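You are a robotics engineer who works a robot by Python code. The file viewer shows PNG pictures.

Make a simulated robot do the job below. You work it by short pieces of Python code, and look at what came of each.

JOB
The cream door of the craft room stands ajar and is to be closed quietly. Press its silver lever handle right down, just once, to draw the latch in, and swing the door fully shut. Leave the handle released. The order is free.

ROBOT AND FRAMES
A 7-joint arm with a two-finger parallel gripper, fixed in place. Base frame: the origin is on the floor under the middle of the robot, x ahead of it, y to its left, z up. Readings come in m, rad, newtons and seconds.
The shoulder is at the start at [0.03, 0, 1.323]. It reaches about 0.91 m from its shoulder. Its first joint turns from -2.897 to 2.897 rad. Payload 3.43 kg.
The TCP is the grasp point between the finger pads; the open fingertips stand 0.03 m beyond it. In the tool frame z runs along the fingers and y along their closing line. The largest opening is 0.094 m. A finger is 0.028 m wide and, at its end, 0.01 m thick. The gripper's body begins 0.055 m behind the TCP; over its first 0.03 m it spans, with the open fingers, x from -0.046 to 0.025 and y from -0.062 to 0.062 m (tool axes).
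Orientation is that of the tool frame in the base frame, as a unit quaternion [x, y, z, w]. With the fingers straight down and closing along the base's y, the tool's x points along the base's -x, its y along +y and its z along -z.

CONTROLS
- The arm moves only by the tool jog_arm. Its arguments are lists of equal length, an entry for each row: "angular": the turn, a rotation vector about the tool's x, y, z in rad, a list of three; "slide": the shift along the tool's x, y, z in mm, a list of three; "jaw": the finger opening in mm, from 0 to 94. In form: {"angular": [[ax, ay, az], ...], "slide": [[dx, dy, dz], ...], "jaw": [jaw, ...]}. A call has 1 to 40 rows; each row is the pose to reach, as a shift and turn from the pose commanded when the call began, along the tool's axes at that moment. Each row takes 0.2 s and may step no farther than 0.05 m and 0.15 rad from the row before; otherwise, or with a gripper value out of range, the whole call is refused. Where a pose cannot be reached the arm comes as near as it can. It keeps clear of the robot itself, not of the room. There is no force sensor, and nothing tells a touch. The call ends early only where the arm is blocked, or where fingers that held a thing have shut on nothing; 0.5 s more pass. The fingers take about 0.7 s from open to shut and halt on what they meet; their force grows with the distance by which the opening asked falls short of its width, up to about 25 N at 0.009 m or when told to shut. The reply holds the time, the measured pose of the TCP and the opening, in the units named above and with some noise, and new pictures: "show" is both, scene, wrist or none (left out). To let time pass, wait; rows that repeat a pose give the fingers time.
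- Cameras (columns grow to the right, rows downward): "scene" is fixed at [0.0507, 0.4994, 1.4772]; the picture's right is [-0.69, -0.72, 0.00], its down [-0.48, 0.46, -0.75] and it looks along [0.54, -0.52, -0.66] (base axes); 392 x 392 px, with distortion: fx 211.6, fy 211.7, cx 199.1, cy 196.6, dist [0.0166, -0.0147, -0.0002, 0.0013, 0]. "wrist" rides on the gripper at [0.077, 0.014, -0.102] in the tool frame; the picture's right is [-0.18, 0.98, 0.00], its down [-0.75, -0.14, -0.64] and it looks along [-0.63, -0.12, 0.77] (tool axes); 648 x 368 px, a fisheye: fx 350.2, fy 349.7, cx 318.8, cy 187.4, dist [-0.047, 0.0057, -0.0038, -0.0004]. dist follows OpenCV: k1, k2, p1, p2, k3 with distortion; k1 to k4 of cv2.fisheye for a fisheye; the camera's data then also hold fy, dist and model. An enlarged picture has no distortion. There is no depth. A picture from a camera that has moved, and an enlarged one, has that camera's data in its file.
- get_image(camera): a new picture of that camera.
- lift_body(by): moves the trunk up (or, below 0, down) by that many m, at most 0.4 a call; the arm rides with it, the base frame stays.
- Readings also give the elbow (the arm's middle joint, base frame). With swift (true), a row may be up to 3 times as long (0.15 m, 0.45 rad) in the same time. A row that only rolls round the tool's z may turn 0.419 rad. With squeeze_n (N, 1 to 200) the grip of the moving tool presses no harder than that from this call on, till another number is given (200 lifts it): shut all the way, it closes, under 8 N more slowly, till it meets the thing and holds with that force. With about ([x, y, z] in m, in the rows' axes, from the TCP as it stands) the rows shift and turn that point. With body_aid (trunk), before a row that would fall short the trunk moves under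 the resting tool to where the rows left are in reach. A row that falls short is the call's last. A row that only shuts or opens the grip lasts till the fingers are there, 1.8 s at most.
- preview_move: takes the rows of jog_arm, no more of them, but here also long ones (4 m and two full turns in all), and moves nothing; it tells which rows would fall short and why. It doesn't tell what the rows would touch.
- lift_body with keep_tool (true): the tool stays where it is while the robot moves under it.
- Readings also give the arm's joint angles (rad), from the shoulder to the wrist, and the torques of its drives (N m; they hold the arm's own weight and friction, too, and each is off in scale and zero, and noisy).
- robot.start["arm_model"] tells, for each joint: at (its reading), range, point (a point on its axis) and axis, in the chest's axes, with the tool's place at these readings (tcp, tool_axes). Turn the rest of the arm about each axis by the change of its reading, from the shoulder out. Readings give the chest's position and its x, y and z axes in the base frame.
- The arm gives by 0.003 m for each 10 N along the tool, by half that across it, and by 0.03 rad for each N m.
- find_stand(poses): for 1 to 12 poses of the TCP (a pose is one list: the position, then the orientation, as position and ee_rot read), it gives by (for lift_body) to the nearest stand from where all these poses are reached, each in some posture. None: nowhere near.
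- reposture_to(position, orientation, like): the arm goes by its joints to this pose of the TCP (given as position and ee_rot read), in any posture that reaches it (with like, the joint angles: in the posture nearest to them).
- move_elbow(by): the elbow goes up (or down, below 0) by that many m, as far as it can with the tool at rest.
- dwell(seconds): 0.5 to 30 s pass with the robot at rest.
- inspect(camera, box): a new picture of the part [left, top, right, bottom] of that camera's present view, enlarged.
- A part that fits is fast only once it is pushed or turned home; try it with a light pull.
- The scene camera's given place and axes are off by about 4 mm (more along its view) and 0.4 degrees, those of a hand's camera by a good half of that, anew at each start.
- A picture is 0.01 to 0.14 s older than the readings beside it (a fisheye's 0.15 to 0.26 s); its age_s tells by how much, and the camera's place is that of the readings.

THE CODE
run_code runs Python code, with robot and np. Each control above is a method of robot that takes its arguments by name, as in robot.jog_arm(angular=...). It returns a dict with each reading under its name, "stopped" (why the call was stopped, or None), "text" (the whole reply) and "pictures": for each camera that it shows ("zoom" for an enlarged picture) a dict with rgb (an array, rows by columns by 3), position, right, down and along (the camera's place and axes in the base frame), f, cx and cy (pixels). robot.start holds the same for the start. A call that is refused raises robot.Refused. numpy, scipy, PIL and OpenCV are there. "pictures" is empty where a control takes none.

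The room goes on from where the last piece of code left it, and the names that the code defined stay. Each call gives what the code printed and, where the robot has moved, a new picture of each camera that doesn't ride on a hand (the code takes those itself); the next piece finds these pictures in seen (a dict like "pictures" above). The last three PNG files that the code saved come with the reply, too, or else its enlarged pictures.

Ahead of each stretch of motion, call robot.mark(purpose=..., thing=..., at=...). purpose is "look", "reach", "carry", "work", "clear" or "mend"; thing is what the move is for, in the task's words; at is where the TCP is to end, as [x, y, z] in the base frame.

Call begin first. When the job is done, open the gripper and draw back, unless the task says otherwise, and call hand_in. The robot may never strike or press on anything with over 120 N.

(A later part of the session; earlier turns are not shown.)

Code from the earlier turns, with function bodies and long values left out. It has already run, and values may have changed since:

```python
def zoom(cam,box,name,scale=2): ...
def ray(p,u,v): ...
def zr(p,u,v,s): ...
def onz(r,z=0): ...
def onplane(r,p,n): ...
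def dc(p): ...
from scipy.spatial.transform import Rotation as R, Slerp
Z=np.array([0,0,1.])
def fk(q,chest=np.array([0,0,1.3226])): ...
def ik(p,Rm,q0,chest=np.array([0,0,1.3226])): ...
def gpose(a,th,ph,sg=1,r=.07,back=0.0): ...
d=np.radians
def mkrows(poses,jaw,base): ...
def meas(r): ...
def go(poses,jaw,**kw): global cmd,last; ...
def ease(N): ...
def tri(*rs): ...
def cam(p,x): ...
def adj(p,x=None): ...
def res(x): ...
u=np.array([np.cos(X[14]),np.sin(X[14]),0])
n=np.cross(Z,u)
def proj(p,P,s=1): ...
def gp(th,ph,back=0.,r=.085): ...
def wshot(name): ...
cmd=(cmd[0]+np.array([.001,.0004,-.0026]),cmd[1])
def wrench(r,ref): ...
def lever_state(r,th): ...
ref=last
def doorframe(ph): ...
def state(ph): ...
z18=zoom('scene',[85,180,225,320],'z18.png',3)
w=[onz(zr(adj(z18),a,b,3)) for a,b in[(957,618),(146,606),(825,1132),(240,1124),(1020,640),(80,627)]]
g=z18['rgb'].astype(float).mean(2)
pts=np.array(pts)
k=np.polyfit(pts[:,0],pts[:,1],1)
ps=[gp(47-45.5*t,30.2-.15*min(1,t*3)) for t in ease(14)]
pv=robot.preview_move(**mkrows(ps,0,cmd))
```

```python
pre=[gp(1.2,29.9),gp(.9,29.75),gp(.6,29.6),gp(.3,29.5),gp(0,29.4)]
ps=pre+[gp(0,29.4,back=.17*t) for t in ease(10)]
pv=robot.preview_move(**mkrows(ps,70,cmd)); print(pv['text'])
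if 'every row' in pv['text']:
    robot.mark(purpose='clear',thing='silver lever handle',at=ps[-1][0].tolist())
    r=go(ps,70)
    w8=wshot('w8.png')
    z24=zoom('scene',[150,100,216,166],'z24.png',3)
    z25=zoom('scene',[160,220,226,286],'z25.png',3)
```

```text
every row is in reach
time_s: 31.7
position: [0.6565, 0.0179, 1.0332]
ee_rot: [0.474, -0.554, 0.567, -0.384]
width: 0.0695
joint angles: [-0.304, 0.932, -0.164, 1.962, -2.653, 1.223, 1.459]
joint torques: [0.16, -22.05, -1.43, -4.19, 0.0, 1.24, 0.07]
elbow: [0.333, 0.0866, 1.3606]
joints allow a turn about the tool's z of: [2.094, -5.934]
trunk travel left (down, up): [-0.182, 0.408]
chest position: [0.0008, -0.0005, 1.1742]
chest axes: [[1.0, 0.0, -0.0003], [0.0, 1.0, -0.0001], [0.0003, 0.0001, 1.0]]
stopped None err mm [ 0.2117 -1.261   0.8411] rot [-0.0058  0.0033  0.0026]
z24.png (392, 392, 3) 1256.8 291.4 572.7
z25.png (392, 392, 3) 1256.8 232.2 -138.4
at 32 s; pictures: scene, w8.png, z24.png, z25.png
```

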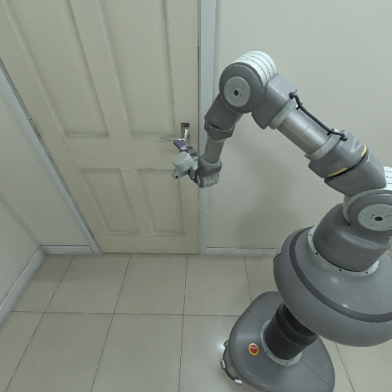

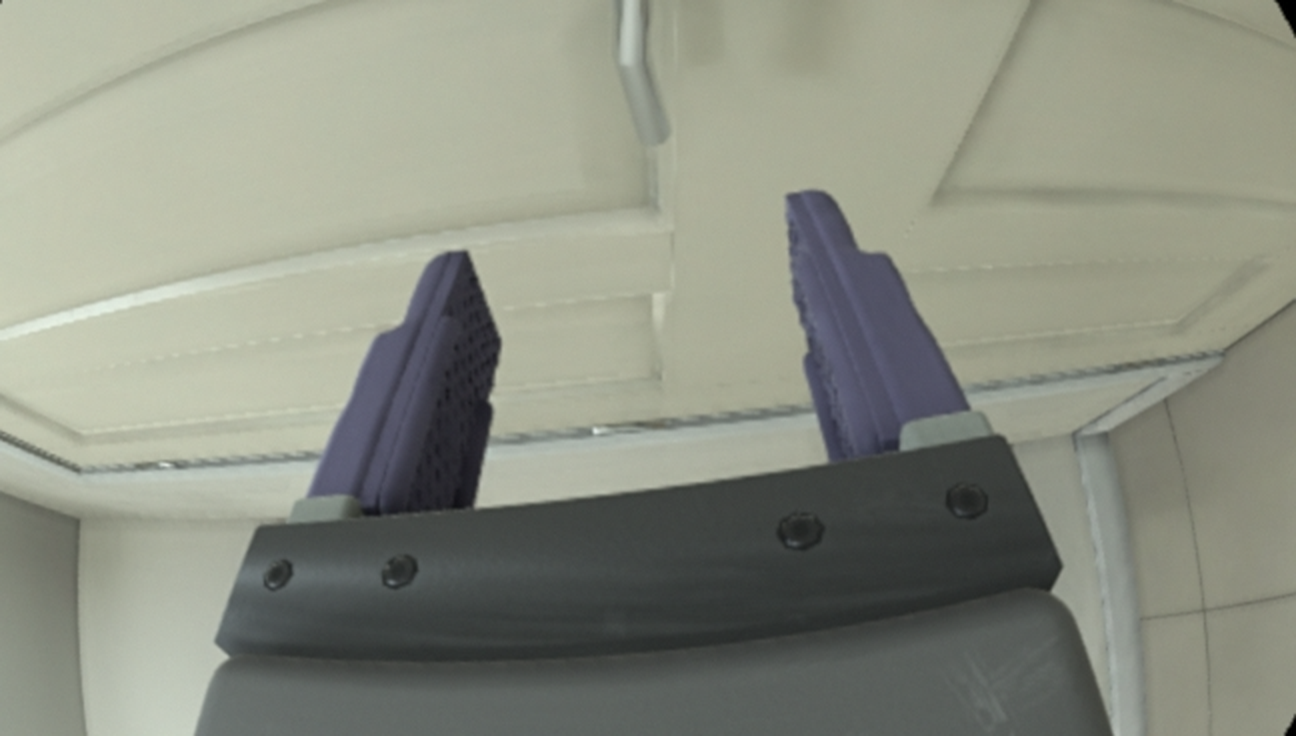

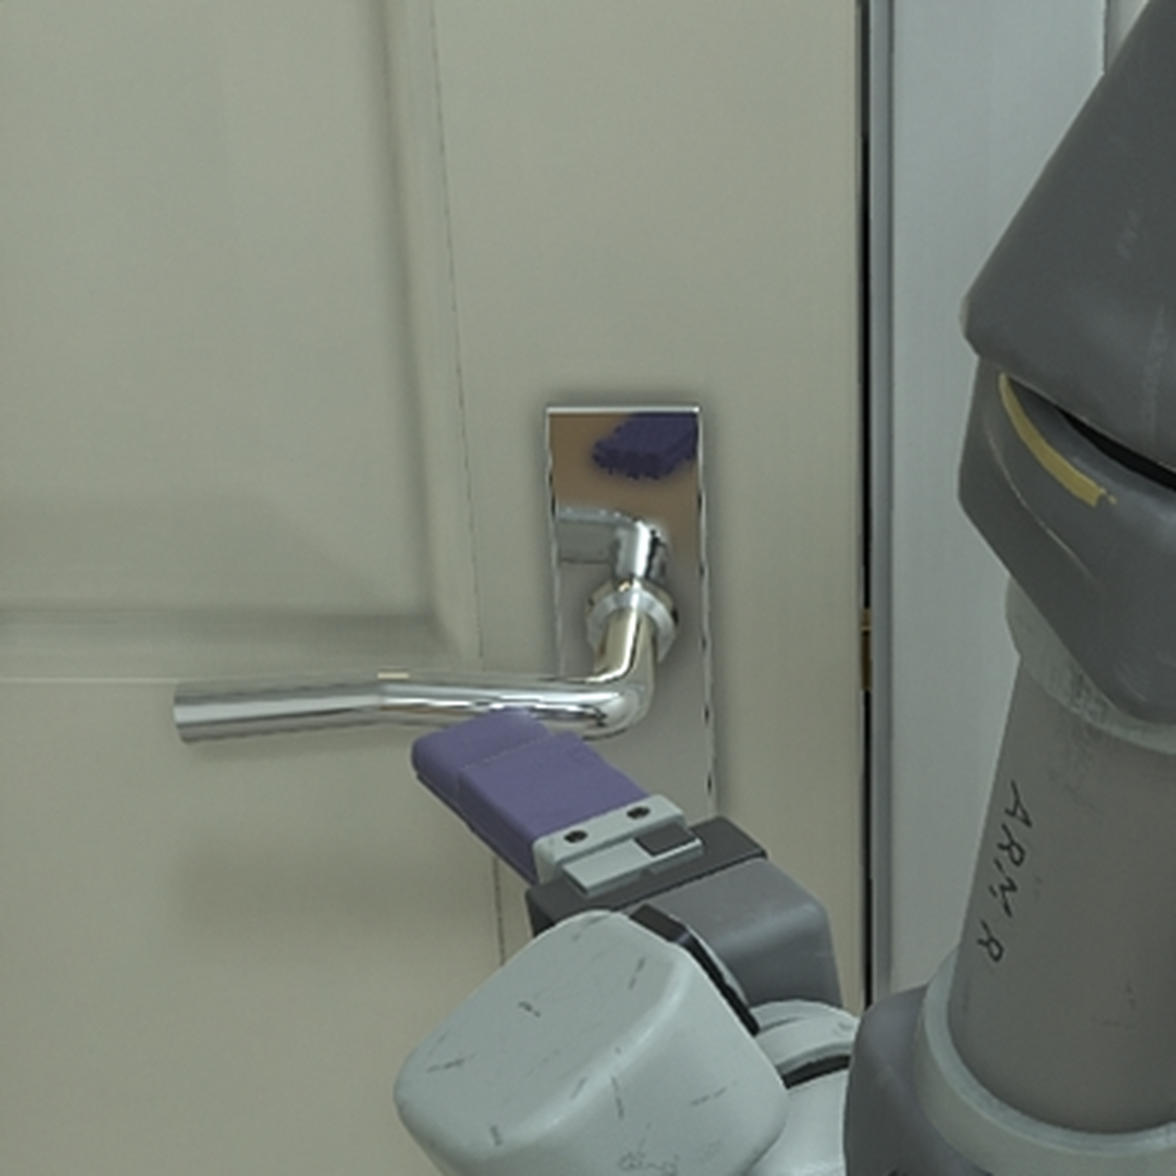

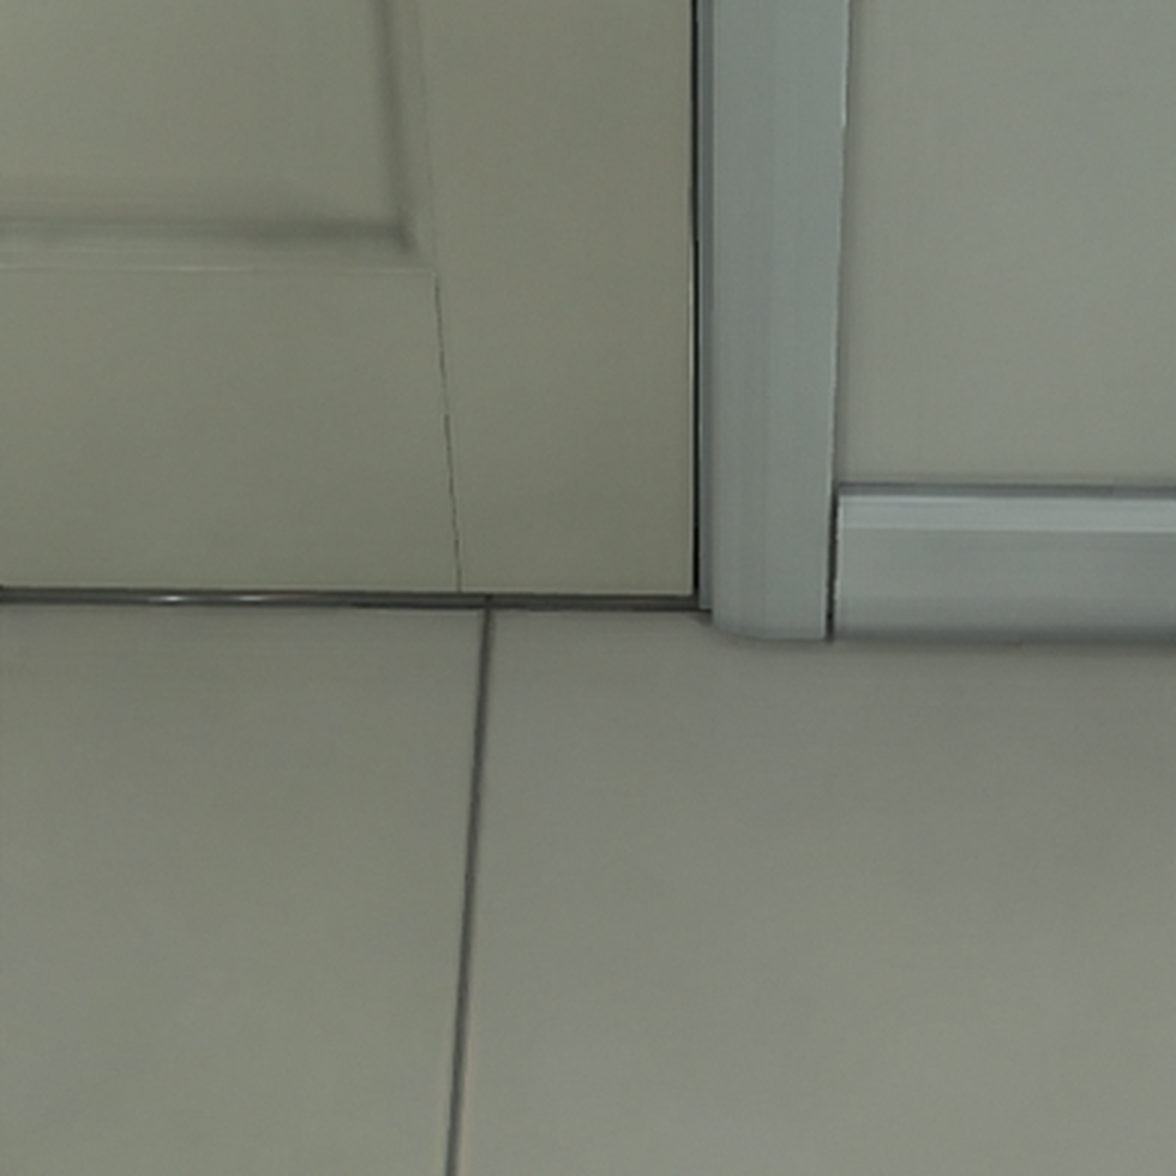

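Request:
hand_in()

```text
Handed in.
```

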